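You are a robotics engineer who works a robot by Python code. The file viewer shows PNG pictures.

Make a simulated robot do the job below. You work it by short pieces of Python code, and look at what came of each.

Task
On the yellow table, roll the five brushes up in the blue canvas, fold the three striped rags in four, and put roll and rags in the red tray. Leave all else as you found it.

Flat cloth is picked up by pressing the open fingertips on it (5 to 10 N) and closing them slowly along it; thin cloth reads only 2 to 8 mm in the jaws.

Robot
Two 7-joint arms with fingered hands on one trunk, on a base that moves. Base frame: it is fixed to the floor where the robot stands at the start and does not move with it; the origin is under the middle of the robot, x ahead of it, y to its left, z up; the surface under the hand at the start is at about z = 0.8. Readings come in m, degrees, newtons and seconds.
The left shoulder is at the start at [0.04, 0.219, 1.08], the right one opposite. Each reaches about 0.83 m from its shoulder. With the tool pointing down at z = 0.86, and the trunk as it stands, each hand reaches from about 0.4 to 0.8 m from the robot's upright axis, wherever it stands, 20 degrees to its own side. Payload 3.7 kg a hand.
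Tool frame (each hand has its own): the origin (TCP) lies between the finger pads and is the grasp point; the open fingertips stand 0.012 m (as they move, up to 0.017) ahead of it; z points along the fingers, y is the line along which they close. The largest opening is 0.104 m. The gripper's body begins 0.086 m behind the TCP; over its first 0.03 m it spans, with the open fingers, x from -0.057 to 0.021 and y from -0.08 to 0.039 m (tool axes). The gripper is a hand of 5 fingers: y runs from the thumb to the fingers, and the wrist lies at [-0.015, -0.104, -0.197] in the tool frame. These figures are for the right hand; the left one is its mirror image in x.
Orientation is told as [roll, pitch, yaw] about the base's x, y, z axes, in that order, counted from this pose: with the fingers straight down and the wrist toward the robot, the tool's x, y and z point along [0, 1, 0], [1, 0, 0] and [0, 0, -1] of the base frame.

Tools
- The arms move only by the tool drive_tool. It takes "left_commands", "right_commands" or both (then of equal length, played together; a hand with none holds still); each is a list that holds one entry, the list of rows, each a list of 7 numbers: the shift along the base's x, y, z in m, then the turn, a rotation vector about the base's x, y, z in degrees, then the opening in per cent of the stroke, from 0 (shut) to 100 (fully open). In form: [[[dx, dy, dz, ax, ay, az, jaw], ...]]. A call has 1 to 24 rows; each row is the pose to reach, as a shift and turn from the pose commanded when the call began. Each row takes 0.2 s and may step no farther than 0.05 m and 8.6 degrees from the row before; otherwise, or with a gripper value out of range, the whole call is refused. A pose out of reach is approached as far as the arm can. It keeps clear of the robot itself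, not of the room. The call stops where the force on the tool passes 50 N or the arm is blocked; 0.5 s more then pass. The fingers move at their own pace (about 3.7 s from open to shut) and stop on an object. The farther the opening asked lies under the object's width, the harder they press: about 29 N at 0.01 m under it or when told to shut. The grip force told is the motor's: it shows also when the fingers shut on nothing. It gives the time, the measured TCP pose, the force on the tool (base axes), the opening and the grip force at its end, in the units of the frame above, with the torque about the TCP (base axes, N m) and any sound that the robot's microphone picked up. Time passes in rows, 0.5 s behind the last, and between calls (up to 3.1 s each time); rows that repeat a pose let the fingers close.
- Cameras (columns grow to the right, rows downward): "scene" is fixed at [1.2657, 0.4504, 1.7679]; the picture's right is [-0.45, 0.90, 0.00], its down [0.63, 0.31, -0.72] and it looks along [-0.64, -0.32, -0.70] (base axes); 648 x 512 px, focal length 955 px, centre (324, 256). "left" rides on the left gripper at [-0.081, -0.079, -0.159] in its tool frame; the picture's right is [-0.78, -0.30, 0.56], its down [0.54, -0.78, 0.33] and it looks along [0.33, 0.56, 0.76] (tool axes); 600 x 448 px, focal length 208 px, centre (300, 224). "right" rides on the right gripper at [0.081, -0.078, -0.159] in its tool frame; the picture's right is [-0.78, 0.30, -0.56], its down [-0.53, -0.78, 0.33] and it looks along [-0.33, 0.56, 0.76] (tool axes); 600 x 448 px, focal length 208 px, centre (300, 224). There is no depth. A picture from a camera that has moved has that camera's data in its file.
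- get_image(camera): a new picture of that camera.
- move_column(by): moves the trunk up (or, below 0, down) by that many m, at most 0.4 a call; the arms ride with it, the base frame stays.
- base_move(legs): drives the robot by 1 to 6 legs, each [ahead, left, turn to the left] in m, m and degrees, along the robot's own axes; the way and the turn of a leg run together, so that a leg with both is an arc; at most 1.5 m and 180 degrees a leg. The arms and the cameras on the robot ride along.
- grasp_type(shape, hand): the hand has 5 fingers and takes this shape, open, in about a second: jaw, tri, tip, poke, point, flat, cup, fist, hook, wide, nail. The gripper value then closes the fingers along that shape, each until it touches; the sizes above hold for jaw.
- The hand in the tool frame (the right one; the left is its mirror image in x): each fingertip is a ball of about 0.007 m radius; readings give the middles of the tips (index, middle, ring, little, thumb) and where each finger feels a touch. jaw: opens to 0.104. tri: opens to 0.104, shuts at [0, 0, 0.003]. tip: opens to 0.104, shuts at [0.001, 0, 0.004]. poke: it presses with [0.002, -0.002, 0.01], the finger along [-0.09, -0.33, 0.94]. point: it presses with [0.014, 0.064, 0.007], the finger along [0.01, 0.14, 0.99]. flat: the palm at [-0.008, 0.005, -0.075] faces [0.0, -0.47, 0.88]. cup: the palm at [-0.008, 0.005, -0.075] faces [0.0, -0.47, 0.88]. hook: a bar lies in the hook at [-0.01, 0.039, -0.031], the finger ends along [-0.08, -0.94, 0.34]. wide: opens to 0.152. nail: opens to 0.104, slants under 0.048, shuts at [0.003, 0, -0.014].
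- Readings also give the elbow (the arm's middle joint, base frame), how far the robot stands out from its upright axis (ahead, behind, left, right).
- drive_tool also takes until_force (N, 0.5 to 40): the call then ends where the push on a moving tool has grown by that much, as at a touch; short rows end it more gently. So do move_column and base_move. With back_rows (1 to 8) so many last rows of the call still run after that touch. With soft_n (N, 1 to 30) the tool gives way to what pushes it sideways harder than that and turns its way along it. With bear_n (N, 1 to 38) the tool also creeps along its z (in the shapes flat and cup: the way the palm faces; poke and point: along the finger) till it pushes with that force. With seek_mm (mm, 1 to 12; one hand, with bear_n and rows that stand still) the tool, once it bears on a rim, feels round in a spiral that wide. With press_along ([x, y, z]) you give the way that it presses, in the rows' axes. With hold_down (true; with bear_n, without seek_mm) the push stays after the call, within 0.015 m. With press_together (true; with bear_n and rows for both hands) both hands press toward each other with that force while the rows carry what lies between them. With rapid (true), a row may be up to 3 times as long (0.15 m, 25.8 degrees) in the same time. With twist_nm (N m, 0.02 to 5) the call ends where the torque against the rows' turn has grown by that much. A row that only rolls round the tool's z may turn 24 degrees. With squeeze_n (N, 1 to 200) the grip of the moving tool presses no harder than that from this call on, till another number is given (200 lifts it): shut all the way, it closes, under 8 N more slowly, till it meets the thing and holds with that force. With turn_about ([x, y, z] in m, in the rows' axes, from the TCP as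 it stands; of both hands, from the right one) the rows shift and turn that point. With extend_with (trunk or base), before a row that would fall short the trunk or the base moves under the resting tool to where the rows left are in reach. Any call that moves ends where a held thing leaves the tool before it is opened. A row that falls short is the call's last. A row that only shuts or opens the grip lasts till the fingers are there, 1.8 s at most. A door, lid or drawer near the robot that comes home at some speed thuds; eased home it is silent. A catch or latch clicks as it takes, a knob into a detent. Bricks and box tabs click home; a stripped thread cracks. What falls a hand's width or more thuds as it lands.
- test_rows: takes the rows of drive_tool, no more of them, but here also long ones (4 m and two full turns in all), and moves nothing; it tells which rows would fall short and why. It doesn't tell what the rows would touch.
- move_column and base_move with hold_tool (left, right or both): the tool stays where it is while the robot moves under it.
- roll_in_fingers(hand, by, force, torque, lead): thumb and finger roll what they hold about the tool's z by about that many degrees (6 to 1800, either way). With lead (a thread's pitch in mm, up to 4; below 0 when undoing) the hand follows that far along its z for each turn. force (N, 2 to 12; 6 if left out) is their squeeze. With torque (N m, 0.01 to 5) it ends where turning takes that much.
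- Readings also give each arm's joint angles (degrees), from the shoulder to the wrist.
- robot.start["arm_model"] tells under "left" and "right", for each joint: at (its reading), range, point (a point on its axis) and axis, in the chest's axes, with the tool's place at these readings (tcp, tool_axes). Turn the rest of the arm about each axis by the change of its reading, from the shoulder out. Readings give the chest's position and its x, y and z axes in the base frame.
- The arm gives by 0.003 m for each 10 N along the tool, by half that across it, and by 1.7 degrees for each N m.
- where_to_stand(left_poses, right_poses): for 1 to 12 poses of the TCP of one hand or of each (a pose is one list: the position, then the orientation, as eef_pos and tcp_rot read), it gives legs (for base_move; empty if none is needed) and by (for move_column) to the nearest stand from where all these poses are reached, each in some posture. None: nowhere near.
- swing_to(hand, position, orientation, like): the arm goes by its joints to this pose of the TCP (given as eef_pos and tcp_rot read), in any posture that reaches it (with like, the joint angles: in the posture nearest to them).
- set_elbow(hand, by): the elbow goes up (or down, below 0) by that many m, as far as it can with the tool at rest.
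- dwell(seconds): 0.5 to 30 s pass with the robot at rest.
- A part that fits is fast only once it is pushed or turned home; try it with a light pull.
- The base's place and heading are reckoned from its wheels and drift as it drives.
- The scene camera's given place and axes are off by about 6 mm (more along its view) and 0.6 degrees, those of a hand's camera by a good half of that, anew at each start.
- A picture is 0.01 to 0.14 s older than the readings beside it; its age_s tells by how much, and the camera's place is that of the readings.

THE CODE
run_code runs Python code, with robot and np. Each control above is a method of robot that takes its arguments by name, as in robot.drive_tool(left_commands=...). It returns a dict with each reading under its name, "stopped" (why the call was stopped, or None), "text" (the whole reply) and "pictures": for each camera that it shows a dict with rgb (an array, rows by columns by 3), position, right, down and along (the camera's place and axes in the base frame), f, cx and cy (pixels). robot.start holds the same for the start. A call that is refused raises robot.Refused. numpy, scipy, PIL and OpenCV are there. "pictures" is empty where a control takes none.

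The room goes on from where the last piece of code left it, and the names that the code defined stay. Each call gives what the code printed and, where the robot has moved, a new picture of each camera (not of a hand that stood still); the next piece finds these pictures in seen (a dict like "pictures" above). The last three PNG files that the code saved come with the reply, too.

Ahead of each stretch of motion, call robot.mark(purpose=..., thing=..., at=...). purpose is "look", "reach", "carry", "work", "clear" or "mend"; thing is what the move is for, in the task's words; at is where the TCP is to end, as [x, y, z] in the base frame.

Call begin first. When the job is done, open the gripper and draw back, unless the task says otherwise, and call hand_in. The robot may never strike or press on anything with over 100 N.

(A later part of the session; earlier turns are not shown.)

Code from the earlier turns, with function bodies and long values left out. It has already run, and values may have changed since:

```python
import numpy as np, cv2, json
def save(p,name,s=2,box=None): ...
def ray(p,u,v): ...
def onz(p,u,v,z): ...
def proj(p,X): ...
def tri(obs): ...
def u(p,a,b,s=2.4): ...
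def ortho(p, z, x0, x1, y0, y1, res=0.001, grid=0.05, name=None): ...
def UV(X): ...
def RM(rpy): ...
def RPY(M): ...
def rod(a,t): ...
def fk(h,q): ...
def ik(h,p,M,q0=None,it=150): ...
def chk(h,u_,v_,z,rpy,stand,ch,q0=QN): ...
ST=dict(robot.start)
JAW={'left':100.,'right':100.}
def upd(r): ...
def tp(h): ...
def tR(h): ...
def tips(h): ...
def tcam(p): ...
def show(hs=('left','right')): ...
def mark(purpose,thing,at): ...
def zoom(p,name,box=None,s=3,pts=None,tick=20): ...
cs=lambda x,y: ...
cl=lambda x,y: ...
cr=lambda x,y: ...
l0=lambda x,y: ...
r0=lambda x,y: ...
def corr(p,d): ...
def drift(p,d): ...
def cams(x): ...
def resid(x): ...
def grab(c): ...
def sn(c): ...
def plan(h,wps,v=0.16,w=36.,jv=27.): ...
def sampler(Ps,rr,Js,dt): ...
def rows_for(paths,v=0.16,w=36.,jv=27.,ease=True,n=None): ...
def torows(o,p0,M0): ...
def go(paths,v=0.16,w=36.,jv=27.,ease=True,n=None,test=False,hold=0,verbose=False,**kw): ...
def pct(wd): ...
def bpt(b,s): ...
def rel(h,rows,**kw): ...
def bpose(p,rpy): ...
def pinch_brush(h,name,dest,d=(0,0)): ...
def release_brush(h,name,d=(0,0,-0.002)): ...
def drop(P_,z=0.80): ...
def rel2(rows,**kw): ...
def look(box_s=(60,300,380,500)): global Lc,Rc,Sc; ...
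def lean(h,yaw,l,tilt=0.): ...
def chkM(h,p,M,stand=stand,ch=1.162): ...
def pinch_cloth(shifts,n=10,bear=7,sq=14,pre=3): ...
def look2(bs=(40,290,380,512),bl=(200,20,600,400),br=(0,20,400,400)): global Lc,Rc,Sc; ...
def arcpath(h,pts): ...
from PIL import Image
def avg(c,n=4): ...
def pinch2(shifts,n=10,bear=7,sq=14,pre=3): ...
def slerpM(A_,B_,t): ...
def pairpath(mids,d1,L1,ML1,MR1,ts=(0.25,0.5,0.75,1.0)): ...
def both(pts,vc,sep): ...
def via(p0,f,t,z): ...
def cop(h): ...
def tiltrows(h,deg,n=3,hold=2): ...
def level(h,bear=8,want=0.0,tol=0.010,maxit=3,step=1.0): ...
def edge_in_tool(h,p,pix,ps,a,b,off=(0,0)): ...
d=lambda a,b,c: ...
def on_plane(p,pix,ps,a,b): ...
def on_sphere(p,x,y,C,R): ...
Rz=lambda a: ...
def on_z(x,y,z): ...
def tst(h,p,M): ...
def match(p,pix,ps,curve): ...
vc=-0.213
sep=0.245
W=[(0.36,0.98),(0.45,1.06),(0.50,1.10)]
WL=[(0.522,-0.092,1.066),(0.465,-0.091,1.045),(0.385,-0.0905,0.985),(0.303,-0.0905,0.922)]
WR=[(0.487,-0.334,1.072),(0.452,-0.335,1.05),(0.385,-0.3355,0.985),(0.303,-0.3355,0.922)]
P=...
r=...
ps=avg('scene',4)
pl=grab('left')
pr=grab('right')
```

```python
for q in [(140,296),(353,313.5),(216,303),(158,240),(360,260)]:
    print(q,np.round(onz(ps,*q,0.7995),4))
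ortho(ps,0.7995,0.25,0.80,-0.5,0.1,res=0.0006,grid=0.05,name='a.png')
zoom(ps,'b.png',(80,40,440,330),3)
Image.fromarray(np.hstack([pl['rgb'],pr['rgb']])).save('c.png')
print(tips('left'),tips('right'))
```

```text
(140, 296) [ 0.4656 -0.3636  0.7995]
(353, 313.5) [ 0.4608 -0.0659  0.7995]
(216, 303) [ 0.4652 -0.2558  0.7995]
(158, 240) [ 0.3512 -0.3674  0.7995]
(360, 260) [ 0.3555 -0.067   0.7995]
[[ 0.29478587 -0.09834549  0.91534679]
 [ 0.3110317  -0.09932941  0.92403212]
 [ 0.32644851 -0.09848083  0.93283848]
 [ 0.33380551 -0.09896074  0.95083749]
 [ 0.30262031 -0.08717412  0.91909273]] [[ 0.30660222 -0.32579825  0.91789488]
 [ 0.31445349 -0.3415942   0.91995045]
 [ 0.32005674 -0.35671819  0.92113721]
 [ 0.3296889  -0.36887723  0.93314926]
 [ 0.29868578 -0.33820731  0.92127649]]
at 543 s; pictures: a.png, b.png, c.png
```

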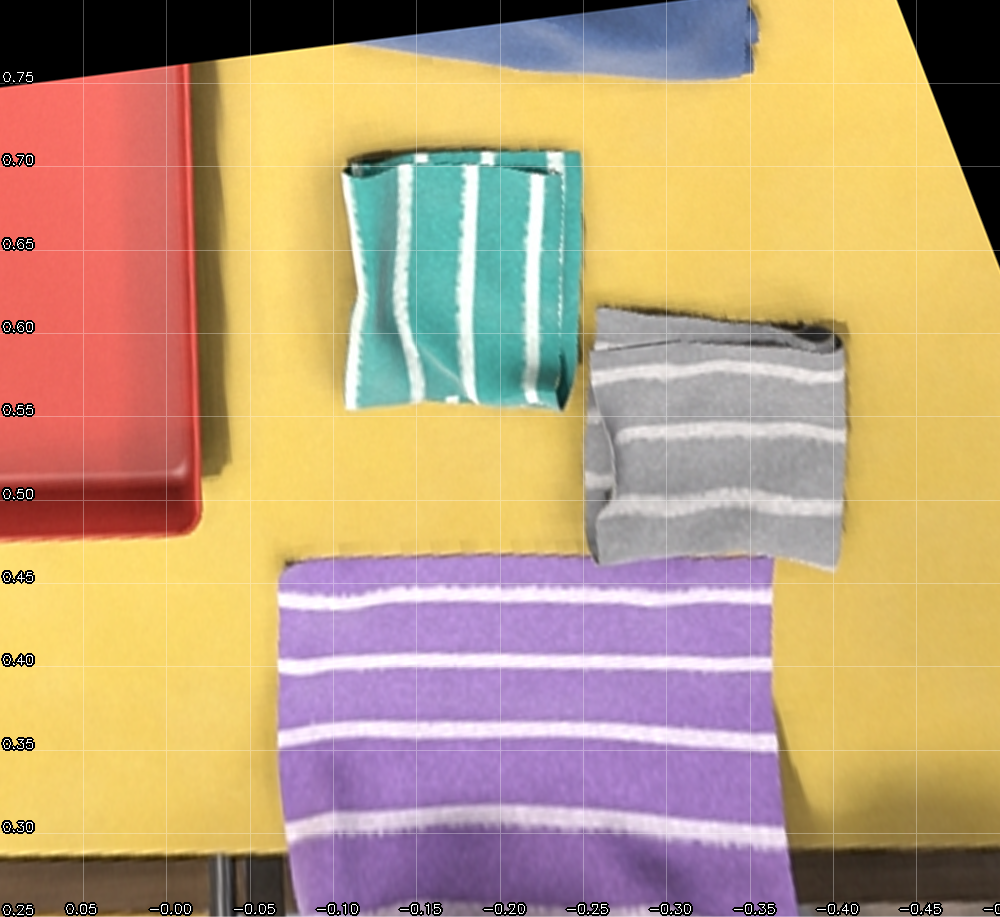

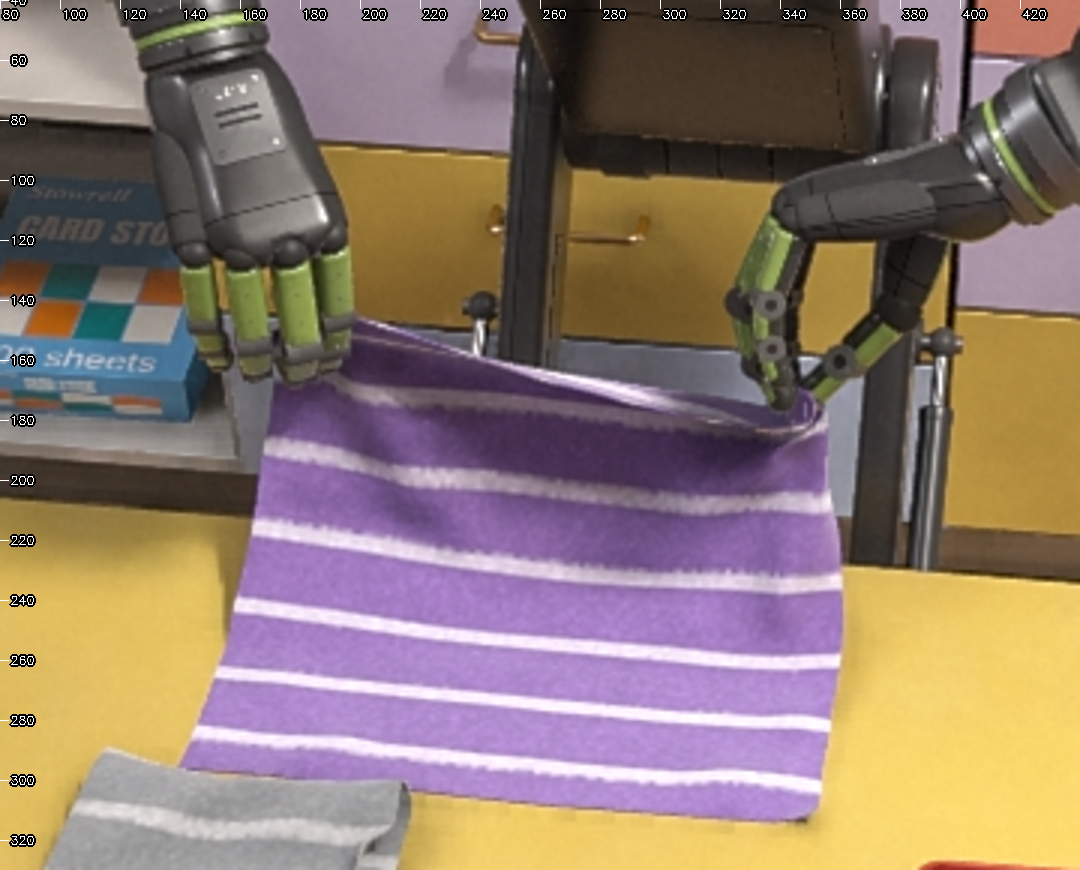

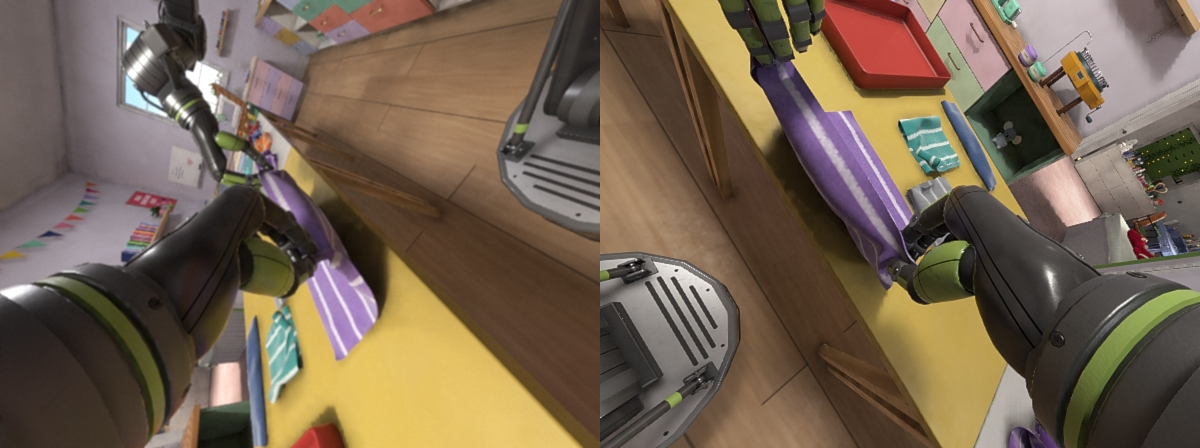

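```python
fR=np.array([0.435,-0.338]); fL=np.array([0.440,-0.087])
pR0,pL0=tp('right'),tp('left')
arc=[(0.22,0.908),(0.55,0.886),(0.84,0.850),(1.0,0.824)]
P={'right':[(via(pR0,fR,t,z),lean('right',30+(14-30)*t,-1+(-16+1)*t),None) for t,z in arc],
   'left':[(via(pL0,fL,t,z+0.002*t),lean('left',-100+12*t,26-26*t,15),None) for t,z in arc]}
r=go(P,v=0.10,test=True)
if 'every row' in r['text']:
    mark('work','purple rag: first fold',(0.437,-0.21,0.824))
    r=go(P,v=0.10,hold=1)
    show(['left','right'])
    ps=avg('scene',3); pl=grab('left'); pr=grab('right')
    zoom(ps,'a.png',(80,160,440,400),3)
    Image.fromarray(np.hstack([pl['rgb'],pr['rgb']])).save('c.png')
```

```text
10 rows: every row is in reach
left fingertips at the last pose, as now bent (base frame): [[0.442, 0.051, 0.825], [0.458, 0.06, 0.825], [0.472, 0.071, 0.827], [0.486, 0.077, 0.839], [0.443, 0.066, 0.825]]
right fingertips at the last pose, as now bent (base frame): [[0.525, -0.165, 0.818], [0.533, -0.18, 0.819], [0.54, -0.195, 0.821], [0.553, -0.205, 0.831], [0.518, -0.177, 0.824]]
left uvz [ 0.4408 -0.0875  0.8268] rpy [ -0.1 -15.  -87.8] F [-0.2 -0.5  0.5] w 0.0032 g 13.6 q [ 61  37 -69  67 118 -63 -77] el [0.18 0.18 1.03]
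right uvz [ 0.4347 -0.3373  0.824 ] rpy [ 4.  15.5 14.7] F [-0.2  0.5 -0.2] w 0.0046 g 13.9 q [ 77  36 -92  89  66 -62  46] el [ 0.21 -0.6   1.1 ]
  t 545.2 stopped None
at 545 s; pictures: scene, right, left, a.png, c.png
```

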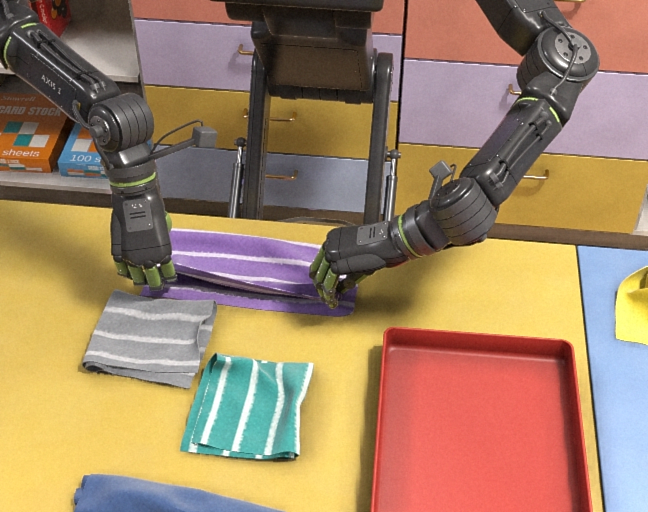

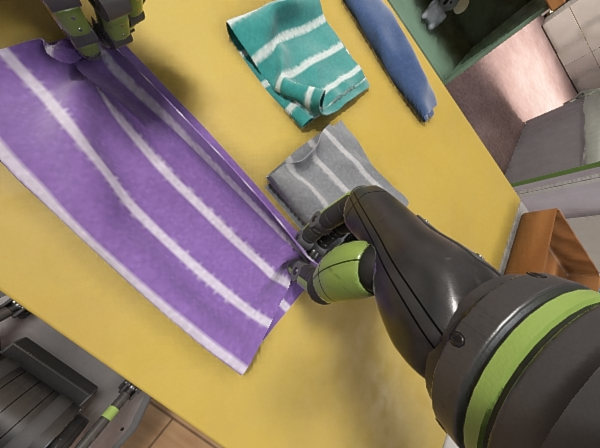

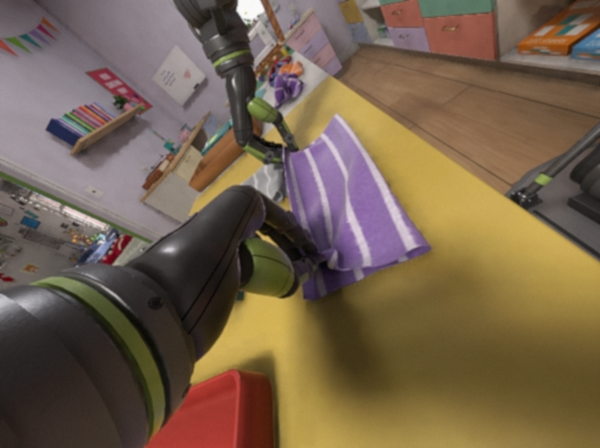

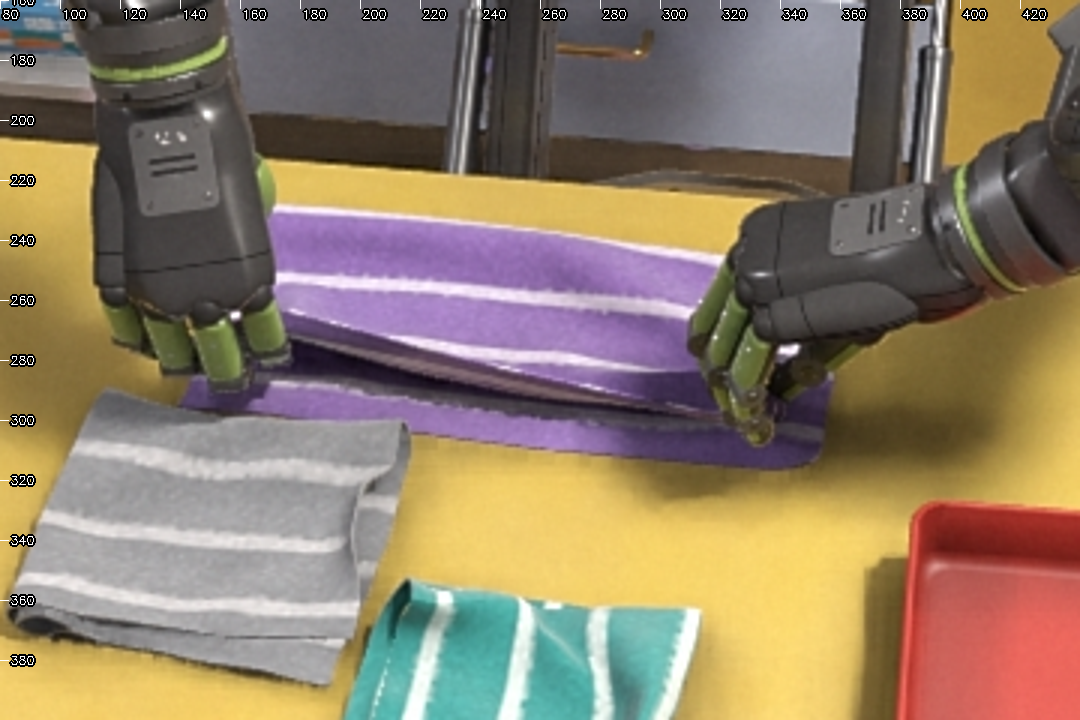

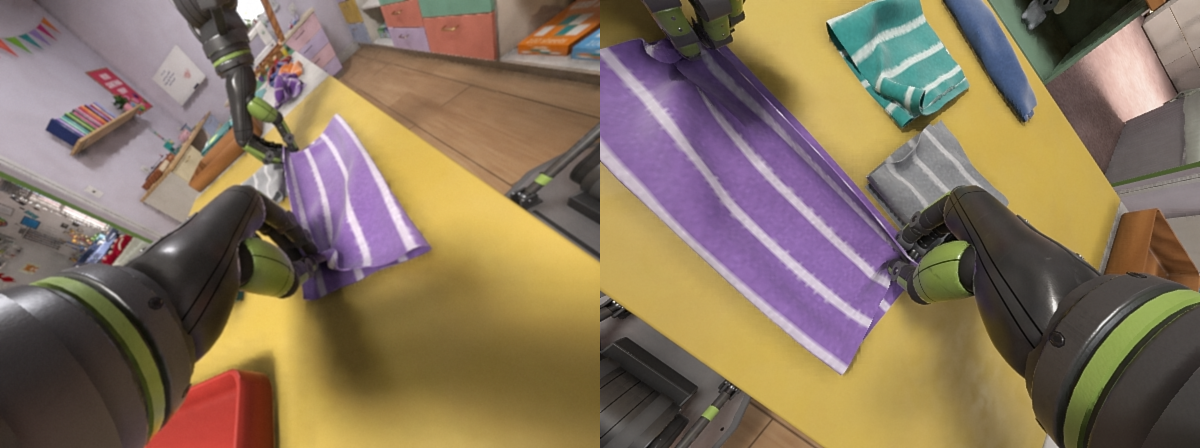

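```python
pl=avg('left',3); pr=avg('right',3)
a=zoom(pl,'a.png',(250,170,450,330),5)
b=zoom(pr,'b.png',(0,0,200,130),5)
c=zoom(pr,'c.png',(200,180,360,390),4.5)
for q in [(175,228),(240,234),(318,244)]: print(np.round(onz(ps,*q,0.808),4))
```

```text
[ 0.3313 -0.3456  0.808 ]
[ 0.332  -0.2473  0.808 ]
[ 0.3387 -0.1304  0.808 ]
at 545 s; pictures: a.png, b.png, c.png
```

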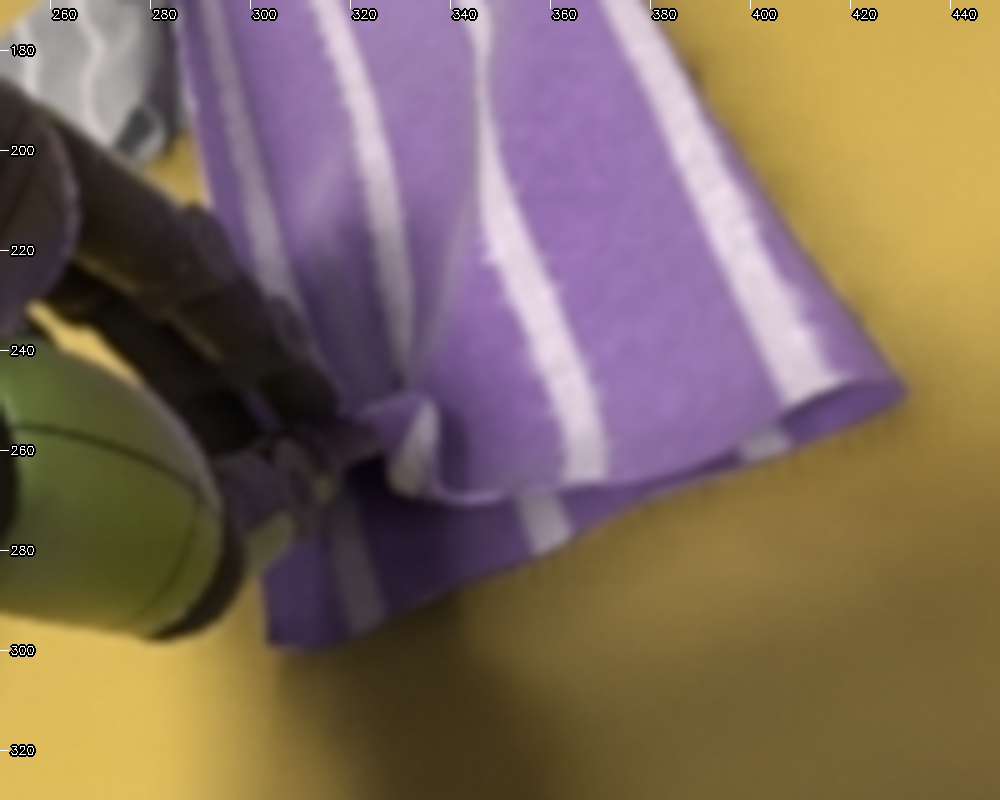

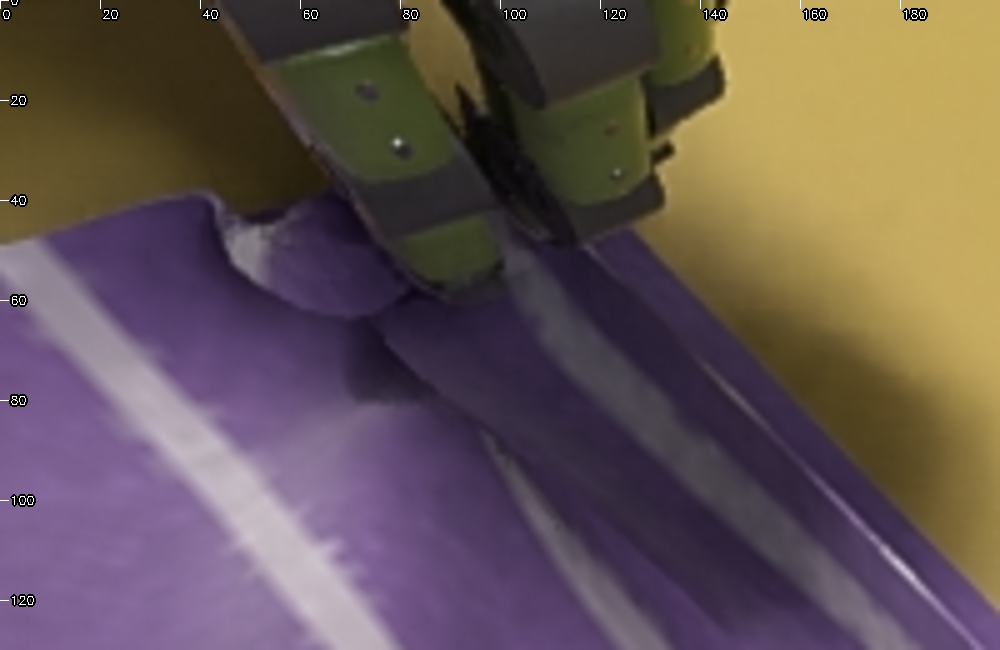

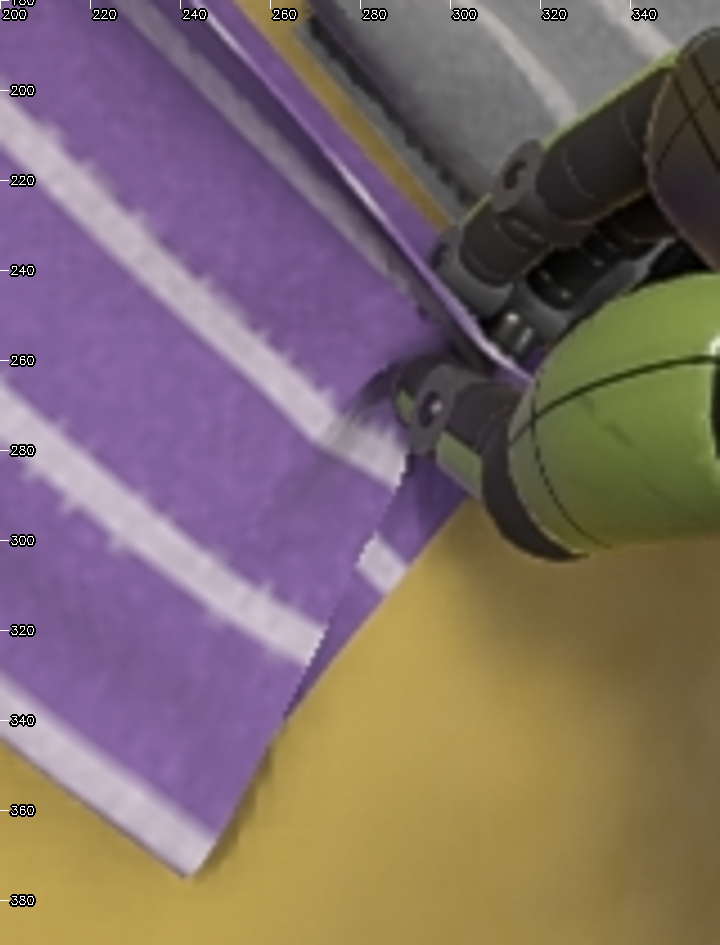

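```python
mark('clear','purple rag: let go of first fold',(0.40,-0.335,0.875))
P={'right':[((0.453,-0.338,0.824),lean('right',12,0),pct(0.030)),((0.477,-0.339,0.831),lean('right',12,12),pct(0.030)),((0.484,-0.339,0.86),lean('right',20,10),pct(0.030))],
   'left':[((0.445,-0.068,0.822),lean('left',-88,0,4),pct(0.030)),((0.450,-0.040,0.823),lean('left',-88,0,0),pct(0.030)),((0.448,-0.026,0.86),lean('left',-88,0,0),pct(0.030))]}
r=go(P,v=0.05,test=True)
if 'every row' in r['text']:
    r=go(P,v=0.05)
    show(['left','right'])
    if not r['stopped']:
        P={'right':[((0.45,-0.338,0.885),lean('right',55,4),None),((0.400,-0.338,0.874),lean('right',90,0),None)],
           'left':[((0.44,0.0,0.91),lean('left',-88,0,0),None),((0.43,0.06,0.95),lean('left',-88,0,0),None)]}
        r=go(P,test=True)
        if 'every row' in r['text']:
            mark('reach','purple rag: right end for second fold',(0.40,-0.338,0.874))
            r=go(P,hold=1); show(['left','right'])
    ps=avg('scene',3); pl=grab('left'); pr=avg('right',3)
    zoom(ps,'a.png',(80,160,440,400),3)
    ortho(pr,0.801,0.29,0.52,-0.42,-0.02,res=0.0004,grid=0.02,name='b.png')
```

```text
14 rows: every row is in reach
left fingertips at the last pose, as now bent (base frame): [[0.428, 0.113, 0.856], [0.444, 0.121, 0.857], [0.459, 0.131, 0.86], [0.474, 0.134, 0.872], [0.43, 0.127, 0.859]]
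right fingertips at the last pose, as now bent (base frame): [[0.572, -0.15, 0.857], [0.582, -0.164, 0.86], [0.589, -0.178, 0.862], [0.598, -0.189, 0.875], [0.566, -0.163, 0.858]]
left uvz [ 0.4481 -0.0257  0.8593] rpy [ -0.2  -0.2 -88.3] F [-0.3  0.2  0.6] w 0.0281 g 0.0 q [ 71  40 -75  69 110 -70 -68] el [0.19 0.2  1.08]
right uvz [ 0.4844 -0.3394  0.8608] rpy [-3.2 -9.1 20.2] F [-0.4  0.1 -0.1] w 0.03 g 0.0 q [ 77  41 -95  99  38 -49  58] el [ 0.19 -0.63  1.1 ]
  t 548.4 stopped None
11 rows: every row is in reach
left fingertips at the last pose, as now bent (base frame): [[0.389, 0.176, 0.946], [0.405, 0.182, 0.946], [0.421, 0.187, 0.951], [0.434, 0.191, 0.963], [0.378, 0.219, 0.948]]
right fingertips at the last pose, as now bent (base frame): [[0.476, -0.168, 0.869], [0.492, -0.162, 0.869], [0.508, -0.157, 0.873], [0.522, -0.149, 0.885], [0.497, -0.208, 0.87]]
left uvz [0.4302 0.06   0.9505] rpy [  0.1   0.  -88. ] F [-0.  -0.1  0.7] w 0.0281 g 0.1 q [ 78  52 -72  72 115 -82 -69] el [0.16 0.24 1.12]
right uvz [ 0.4001 -0.3378  0.8733] rpy [ 0.1 -0.2 90.1] F [-0.  -0.1  0.2] w 0.03 g 0.0 q [ 81  42 -93  86 115 -57 -57] el [ 0.19 -0.63  1.12]
  t 551.0 stopped None
at 551 s; pictures: scene, right, left, a.png, b.png
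```

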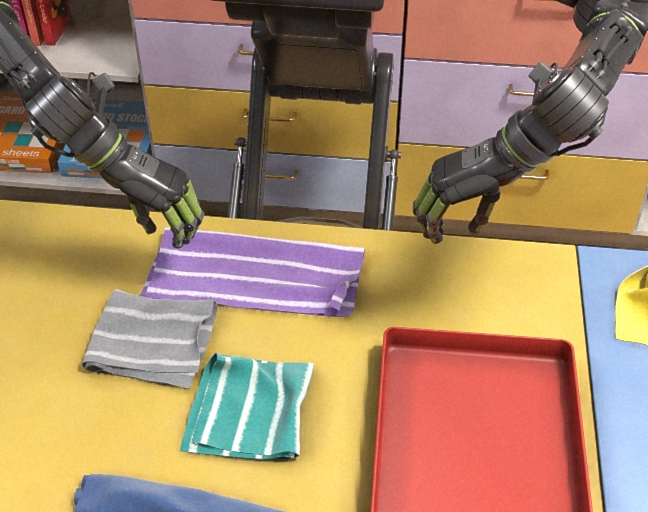

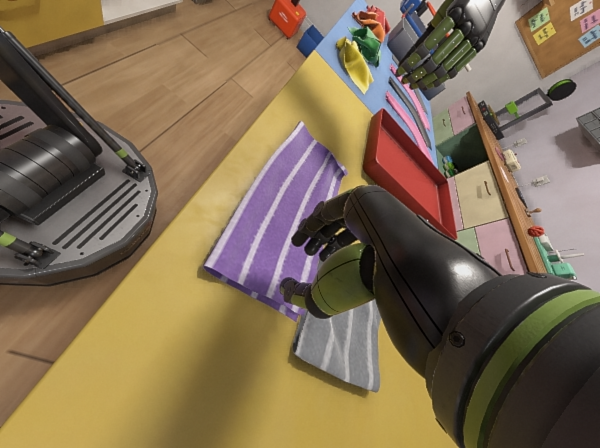

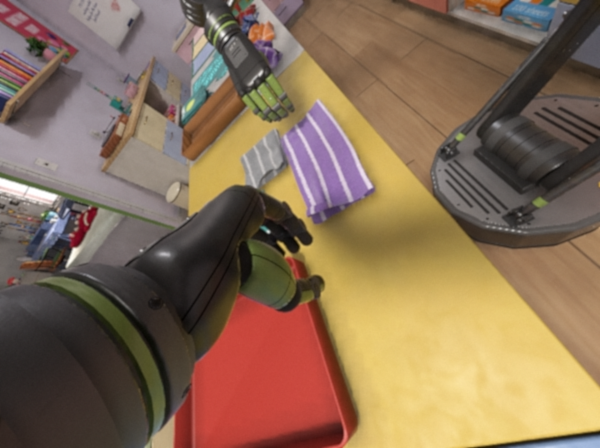

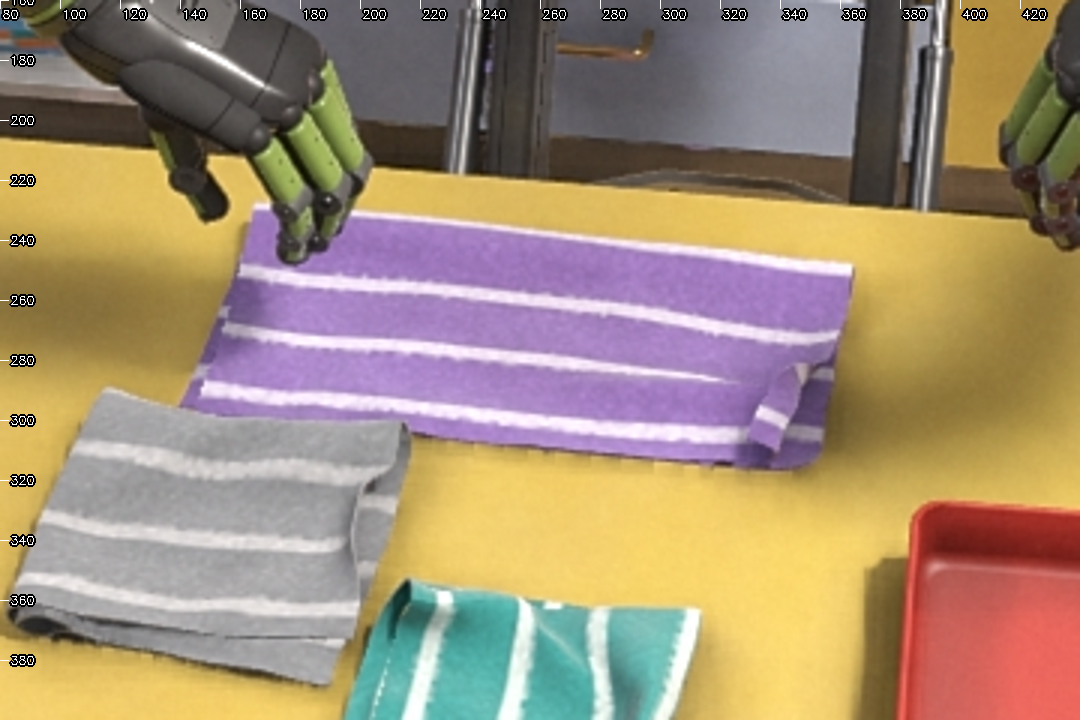

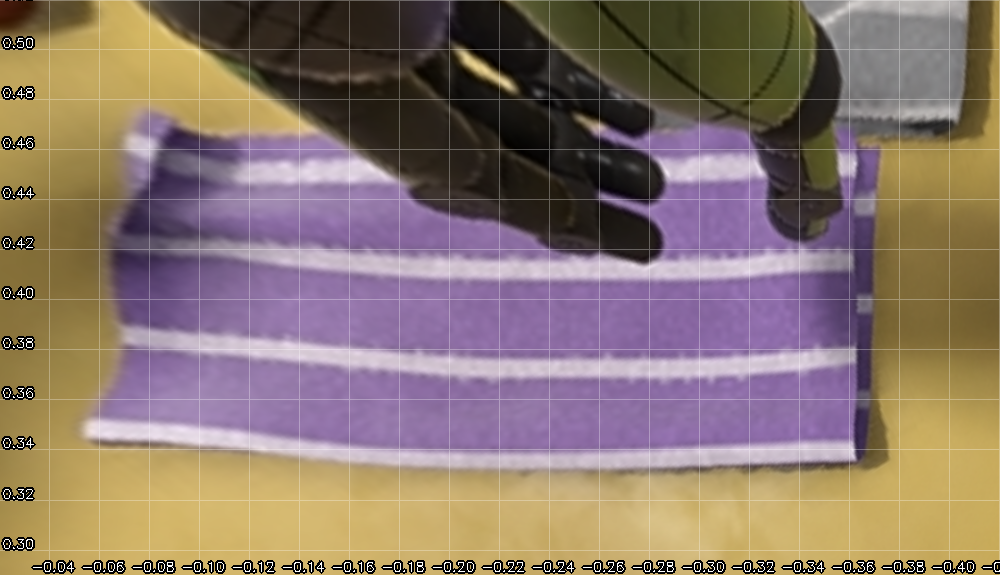

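```python
pl=avg('left',4); ps=avg('scene',5); pr=avg('right',4)
zoom(ps,'a.png',(300,250,380,330),10,tick=10)
zoom(pl,'b.png',(290,170,390,240),10,tick=10)
zoom(pr,'c.png',(290,115,370,195),10,tick=10)
print({k:ST[k] for k in ST if 'stand' in k or 'base' in k or 'extent' in k or 'out' in k})
print(list(ST.keys()))
```

```text
{'stands out': [0.59, 0.34, 0.52, 0.48], "left joints allow a turn about the tool's z of": [100.0, -230.0], "right joints allow a turn about the tool's z of": [200.0, -130.0]}
['stopped', 'text', 't', 'left_eef_pos', 'left_tcp_rot', 'left_contact_force', 'left_ft_torque', 'left_width', 'left_grip_force', 'left_shape', 'left_fingertips', 'left_joint angles', 'left_elbow', 'right_eef_pos', 'right_tcp_rot', 'right_contact_force', 'right_ft_torque', 'right_width', 'right_grip_force', 'right_shape', 'right_fingertips', 'right_joint angles', 'right_elbow', 'trunk travel left (down, up)', 'robot x, y, heading', 'stands out', 'chest position', 'chest axes', 'pictures', 'arm_model', "left joints allow a turn about the tool's z of", 'left_touch', 'stopped in row 7 (left hand)', "right joints allow a turn about the tool's z of", 'right_touch', 'stopped in row 7 (right hand)', 'stopped in row 6 (right hand)', 'left_mean force', 'right_mean force', 'stopped in row 16 (left hand)', 'stopped in row 5 (right hand)', 'stopped in row 9 (right hand)']
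at 551 s; pictures: a.png, b.png, c.png
```

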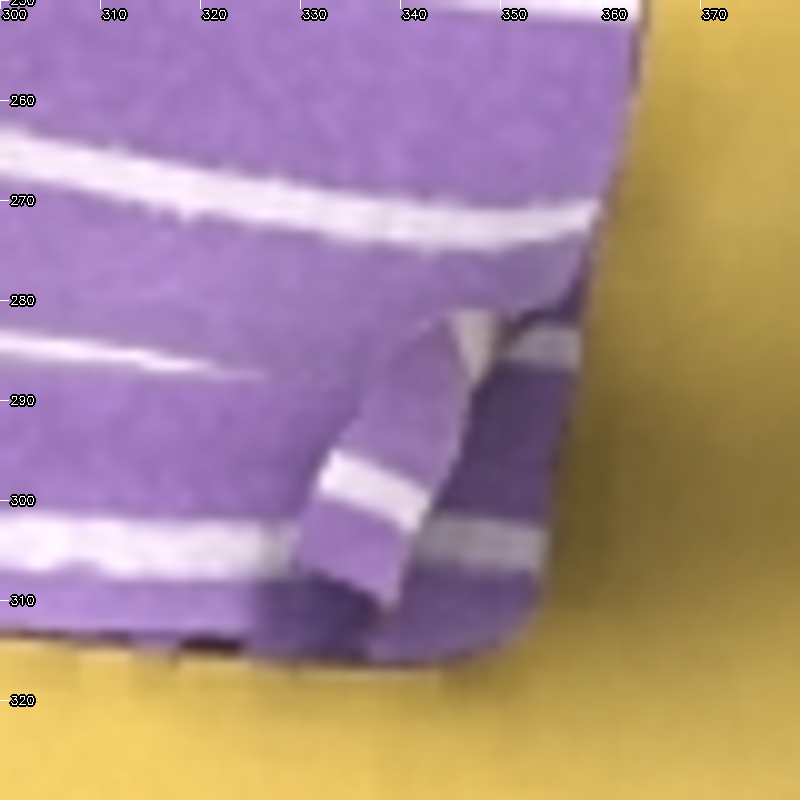

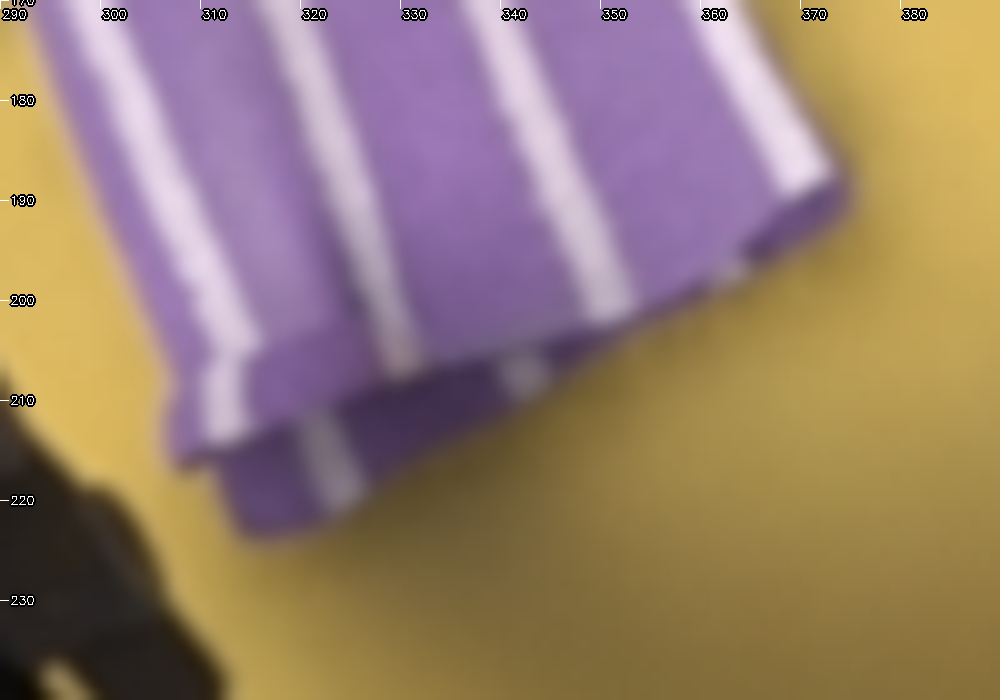

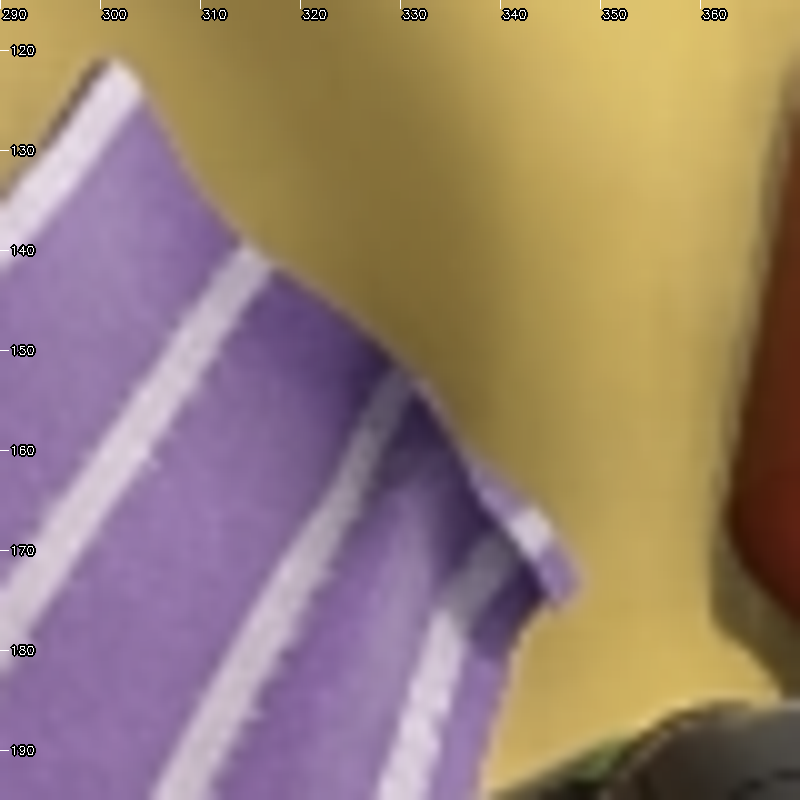

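```python
print(tri([(ps,338.5,310),(pl,308,216.5),(pr,348,173.5)]))
print(tri([(ps,330,305),(pl,307.5,209),(pr,345.5,176)]))
print(tri([(ps,341.5,301),(pl,312.5,214),(pr,344,167)]))
print(tri([(ps,332.5,297.5),(pl,312.5,206),(pr,342,169)]))
print(tri([(ps,348,284),(pl,330,207),(pr,331,152)]))
print(tri([(ps,359,271),(pl,351,201.5),(pr,315.5,140)]))
print(tri([(ps,363.5,249),(pl,370,188),(pr,302.5,122.5)]))
print(onz(ps,353,314,0.7995),onz(pl,314,223,0.7995))
```

```text
(array([ 0.4687, -0.0883,  0.8101]), array([0.0035, 0.0015, 0.0032]))
(array([ 0.4632, -0.1016,  0.8124]), array([0.0045, 0.0021, 0.0039]))
(array([ 0.4554, -0.0852,  0.8134]), array([0.0033, 0.0014, 0.0029]))
(array([ 0.4502, -0.0986,  0.8153]), array([0.0032, 0.002 , 0.0024]))
(array([ 0.4196, -0.0786,  0.8122]), array([0.0014, 0.0012, 0.0013]))
(array([ 0.3841, -0.0686,  0.8036]), array([0.0032, 0.0018, 0.0025]))
(array([ 0.346 , -0.0663,  0.8108]), array([0.0034, 0.0019, 0.0026]))
[ 0.46171441 -0.06578626  0.7995    ] [ 0.46543313 -0.07684162  0.7995    ]
at 551 s; pictures: none, as the robot has not moved
```

```python
print(tips('right'))
mark('reach','purple rag: right end for second fold',(0.402,-0.3445,0.813))
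r=go({'right':[((0.402,-0.3445,0.84),lean('right',90,0),None),((0.402,-0.3445,0.818),lean('right',90,0),None)]},v=0.08,hold=1)
show(['right']); print(tips('right'))
pr=avg('right',4); ps=avg('scene',3)
T=tips('right')
zoom(pr,'a.png',(230,220,330,310),9,pts=np.vstack([T[[0,1,4]],[T[4][0],T[4][1],0.800]]),tick=10)
ortho(pr,0.801,0.33,0.47,-0.40,-0.28,res=0.00015,grid=0.01,name='b.png')
zoom(ps,'c.png',(120,220,220,310),9,pts=np.vstack([T[[0,1,4]],[T[4][0],T[4][1],0.800]]),tick=10)
```

```text
[[ 0.39458331 -0.31593119  0.86978607]
 [ 0.41108151 -0.3151016   0.86956007]
 [ 0.42688987 -0.31548927  0.87393106]
 [ 0.44290612 -0.31320173  0.88551108]
 [ 0.40026341 -0.36072488  0.87071991]]
right uvz [ 0.4017 -0.3448  0.8181] rpy [ 0.1 -0.2 90. ] F [-0.3  0.2  0.1] w 0.03 g 0.1 q [ 76  41 -94  82 115 -53 -63] el [ 0.19 -0.63  1.1 ]
  t 552.5 stopped None
[[ 0.39619185 -0.32293469  0.81458607]
 [ 0.41269148 -0.3221339   0.81436007]
 [ 0.42849913 -0.32254916  0.81873106]
 [ 0.44451935 -0.32028957  0.83031108]
 [ 0.40179376 -0.36773822  0.81551991]]
at 553 s; pictures: scene, right, a.png, b.png, c.png
```

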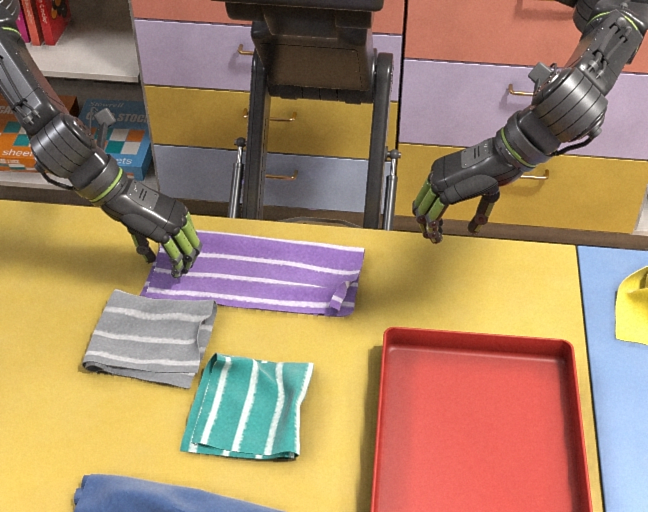

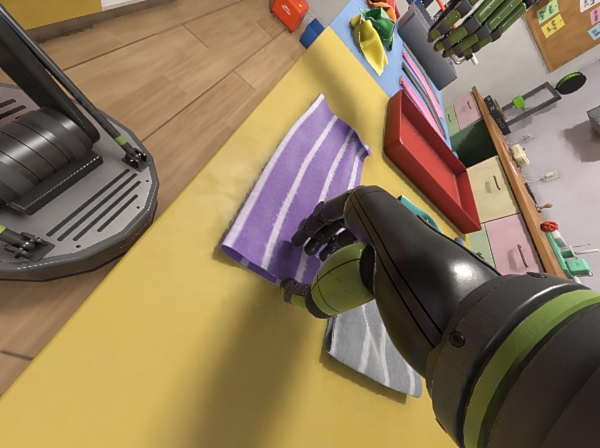

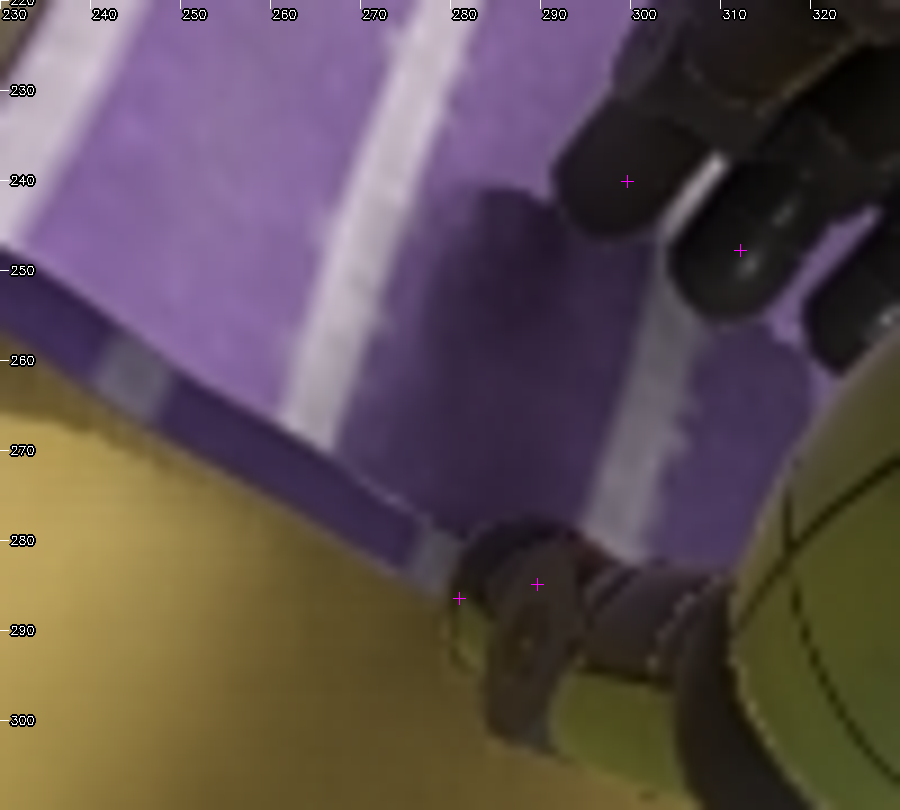

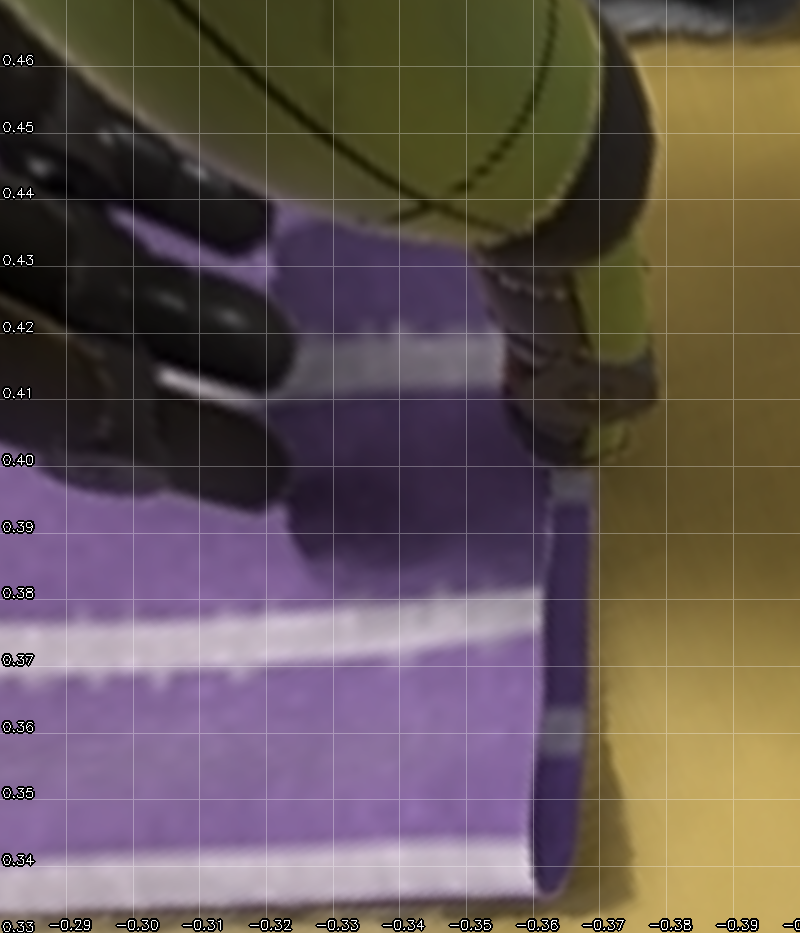

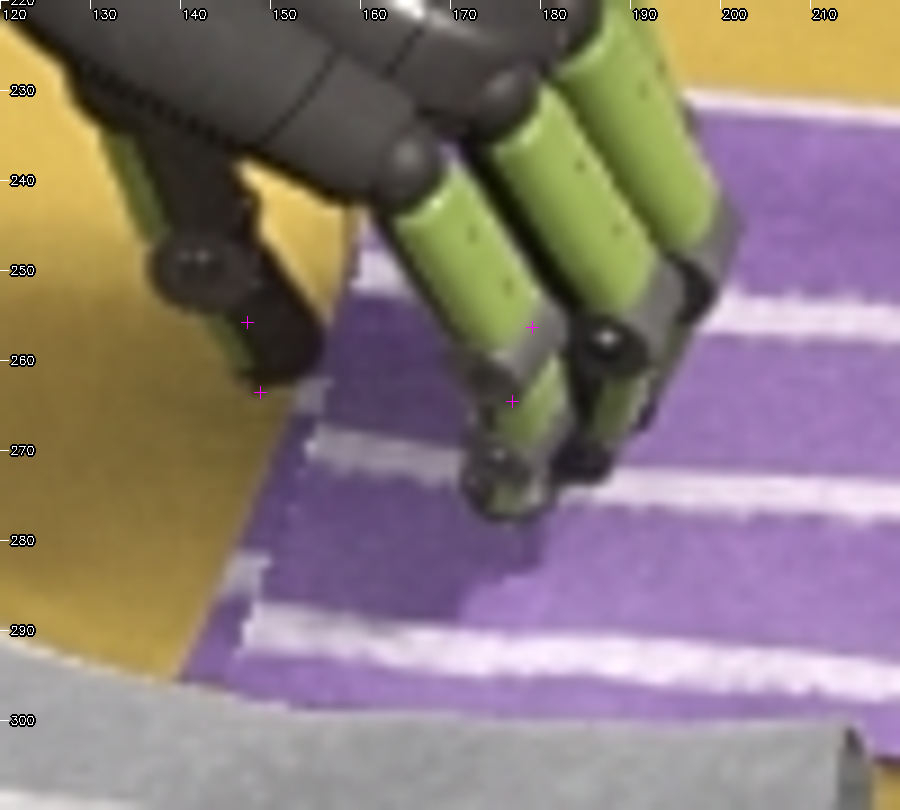

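```python
j=JAW['right']
r=rel('right',[(0,0.0008,-0.003,j),(0,0.0008,-0.0052,j)]+[(0,0.0008,-0.0052,j)]*1)
r=rel('right',[(0,0,0,j)]*6,bear_n=8)
show(['right']); print(cop('right'), ST['right_touch'])
pr=avg('right',3); T=tips('right')
zoom(pr,'a.png',(230,220,330,310),9,pts=np.vstack([T[[0,1,4]],[T[4][0],T[4][1],0.800]]),tick=10)
```

```text
right uvz [ 0.4026 -0.3424  0.8113] rpy [ 0.  -0.4 90.1] F [-1.6 -0.7  7.8] w 0.0286 g 0.0 q [ 74  40 -94  80 115 -53 -64] el [ 0.19 -0.62  1.09]
  t 554.8 stopped None
(array([-0.0042,  0.026 ]), array([ 1.62, -0.65, -7.8 ]), array([-0.196, -0.016, -0.01 ])) [None, None, None, None, [0.0038, -0.034, 0.0116]]
at 555 s; pictures: scene, right, a.png
```

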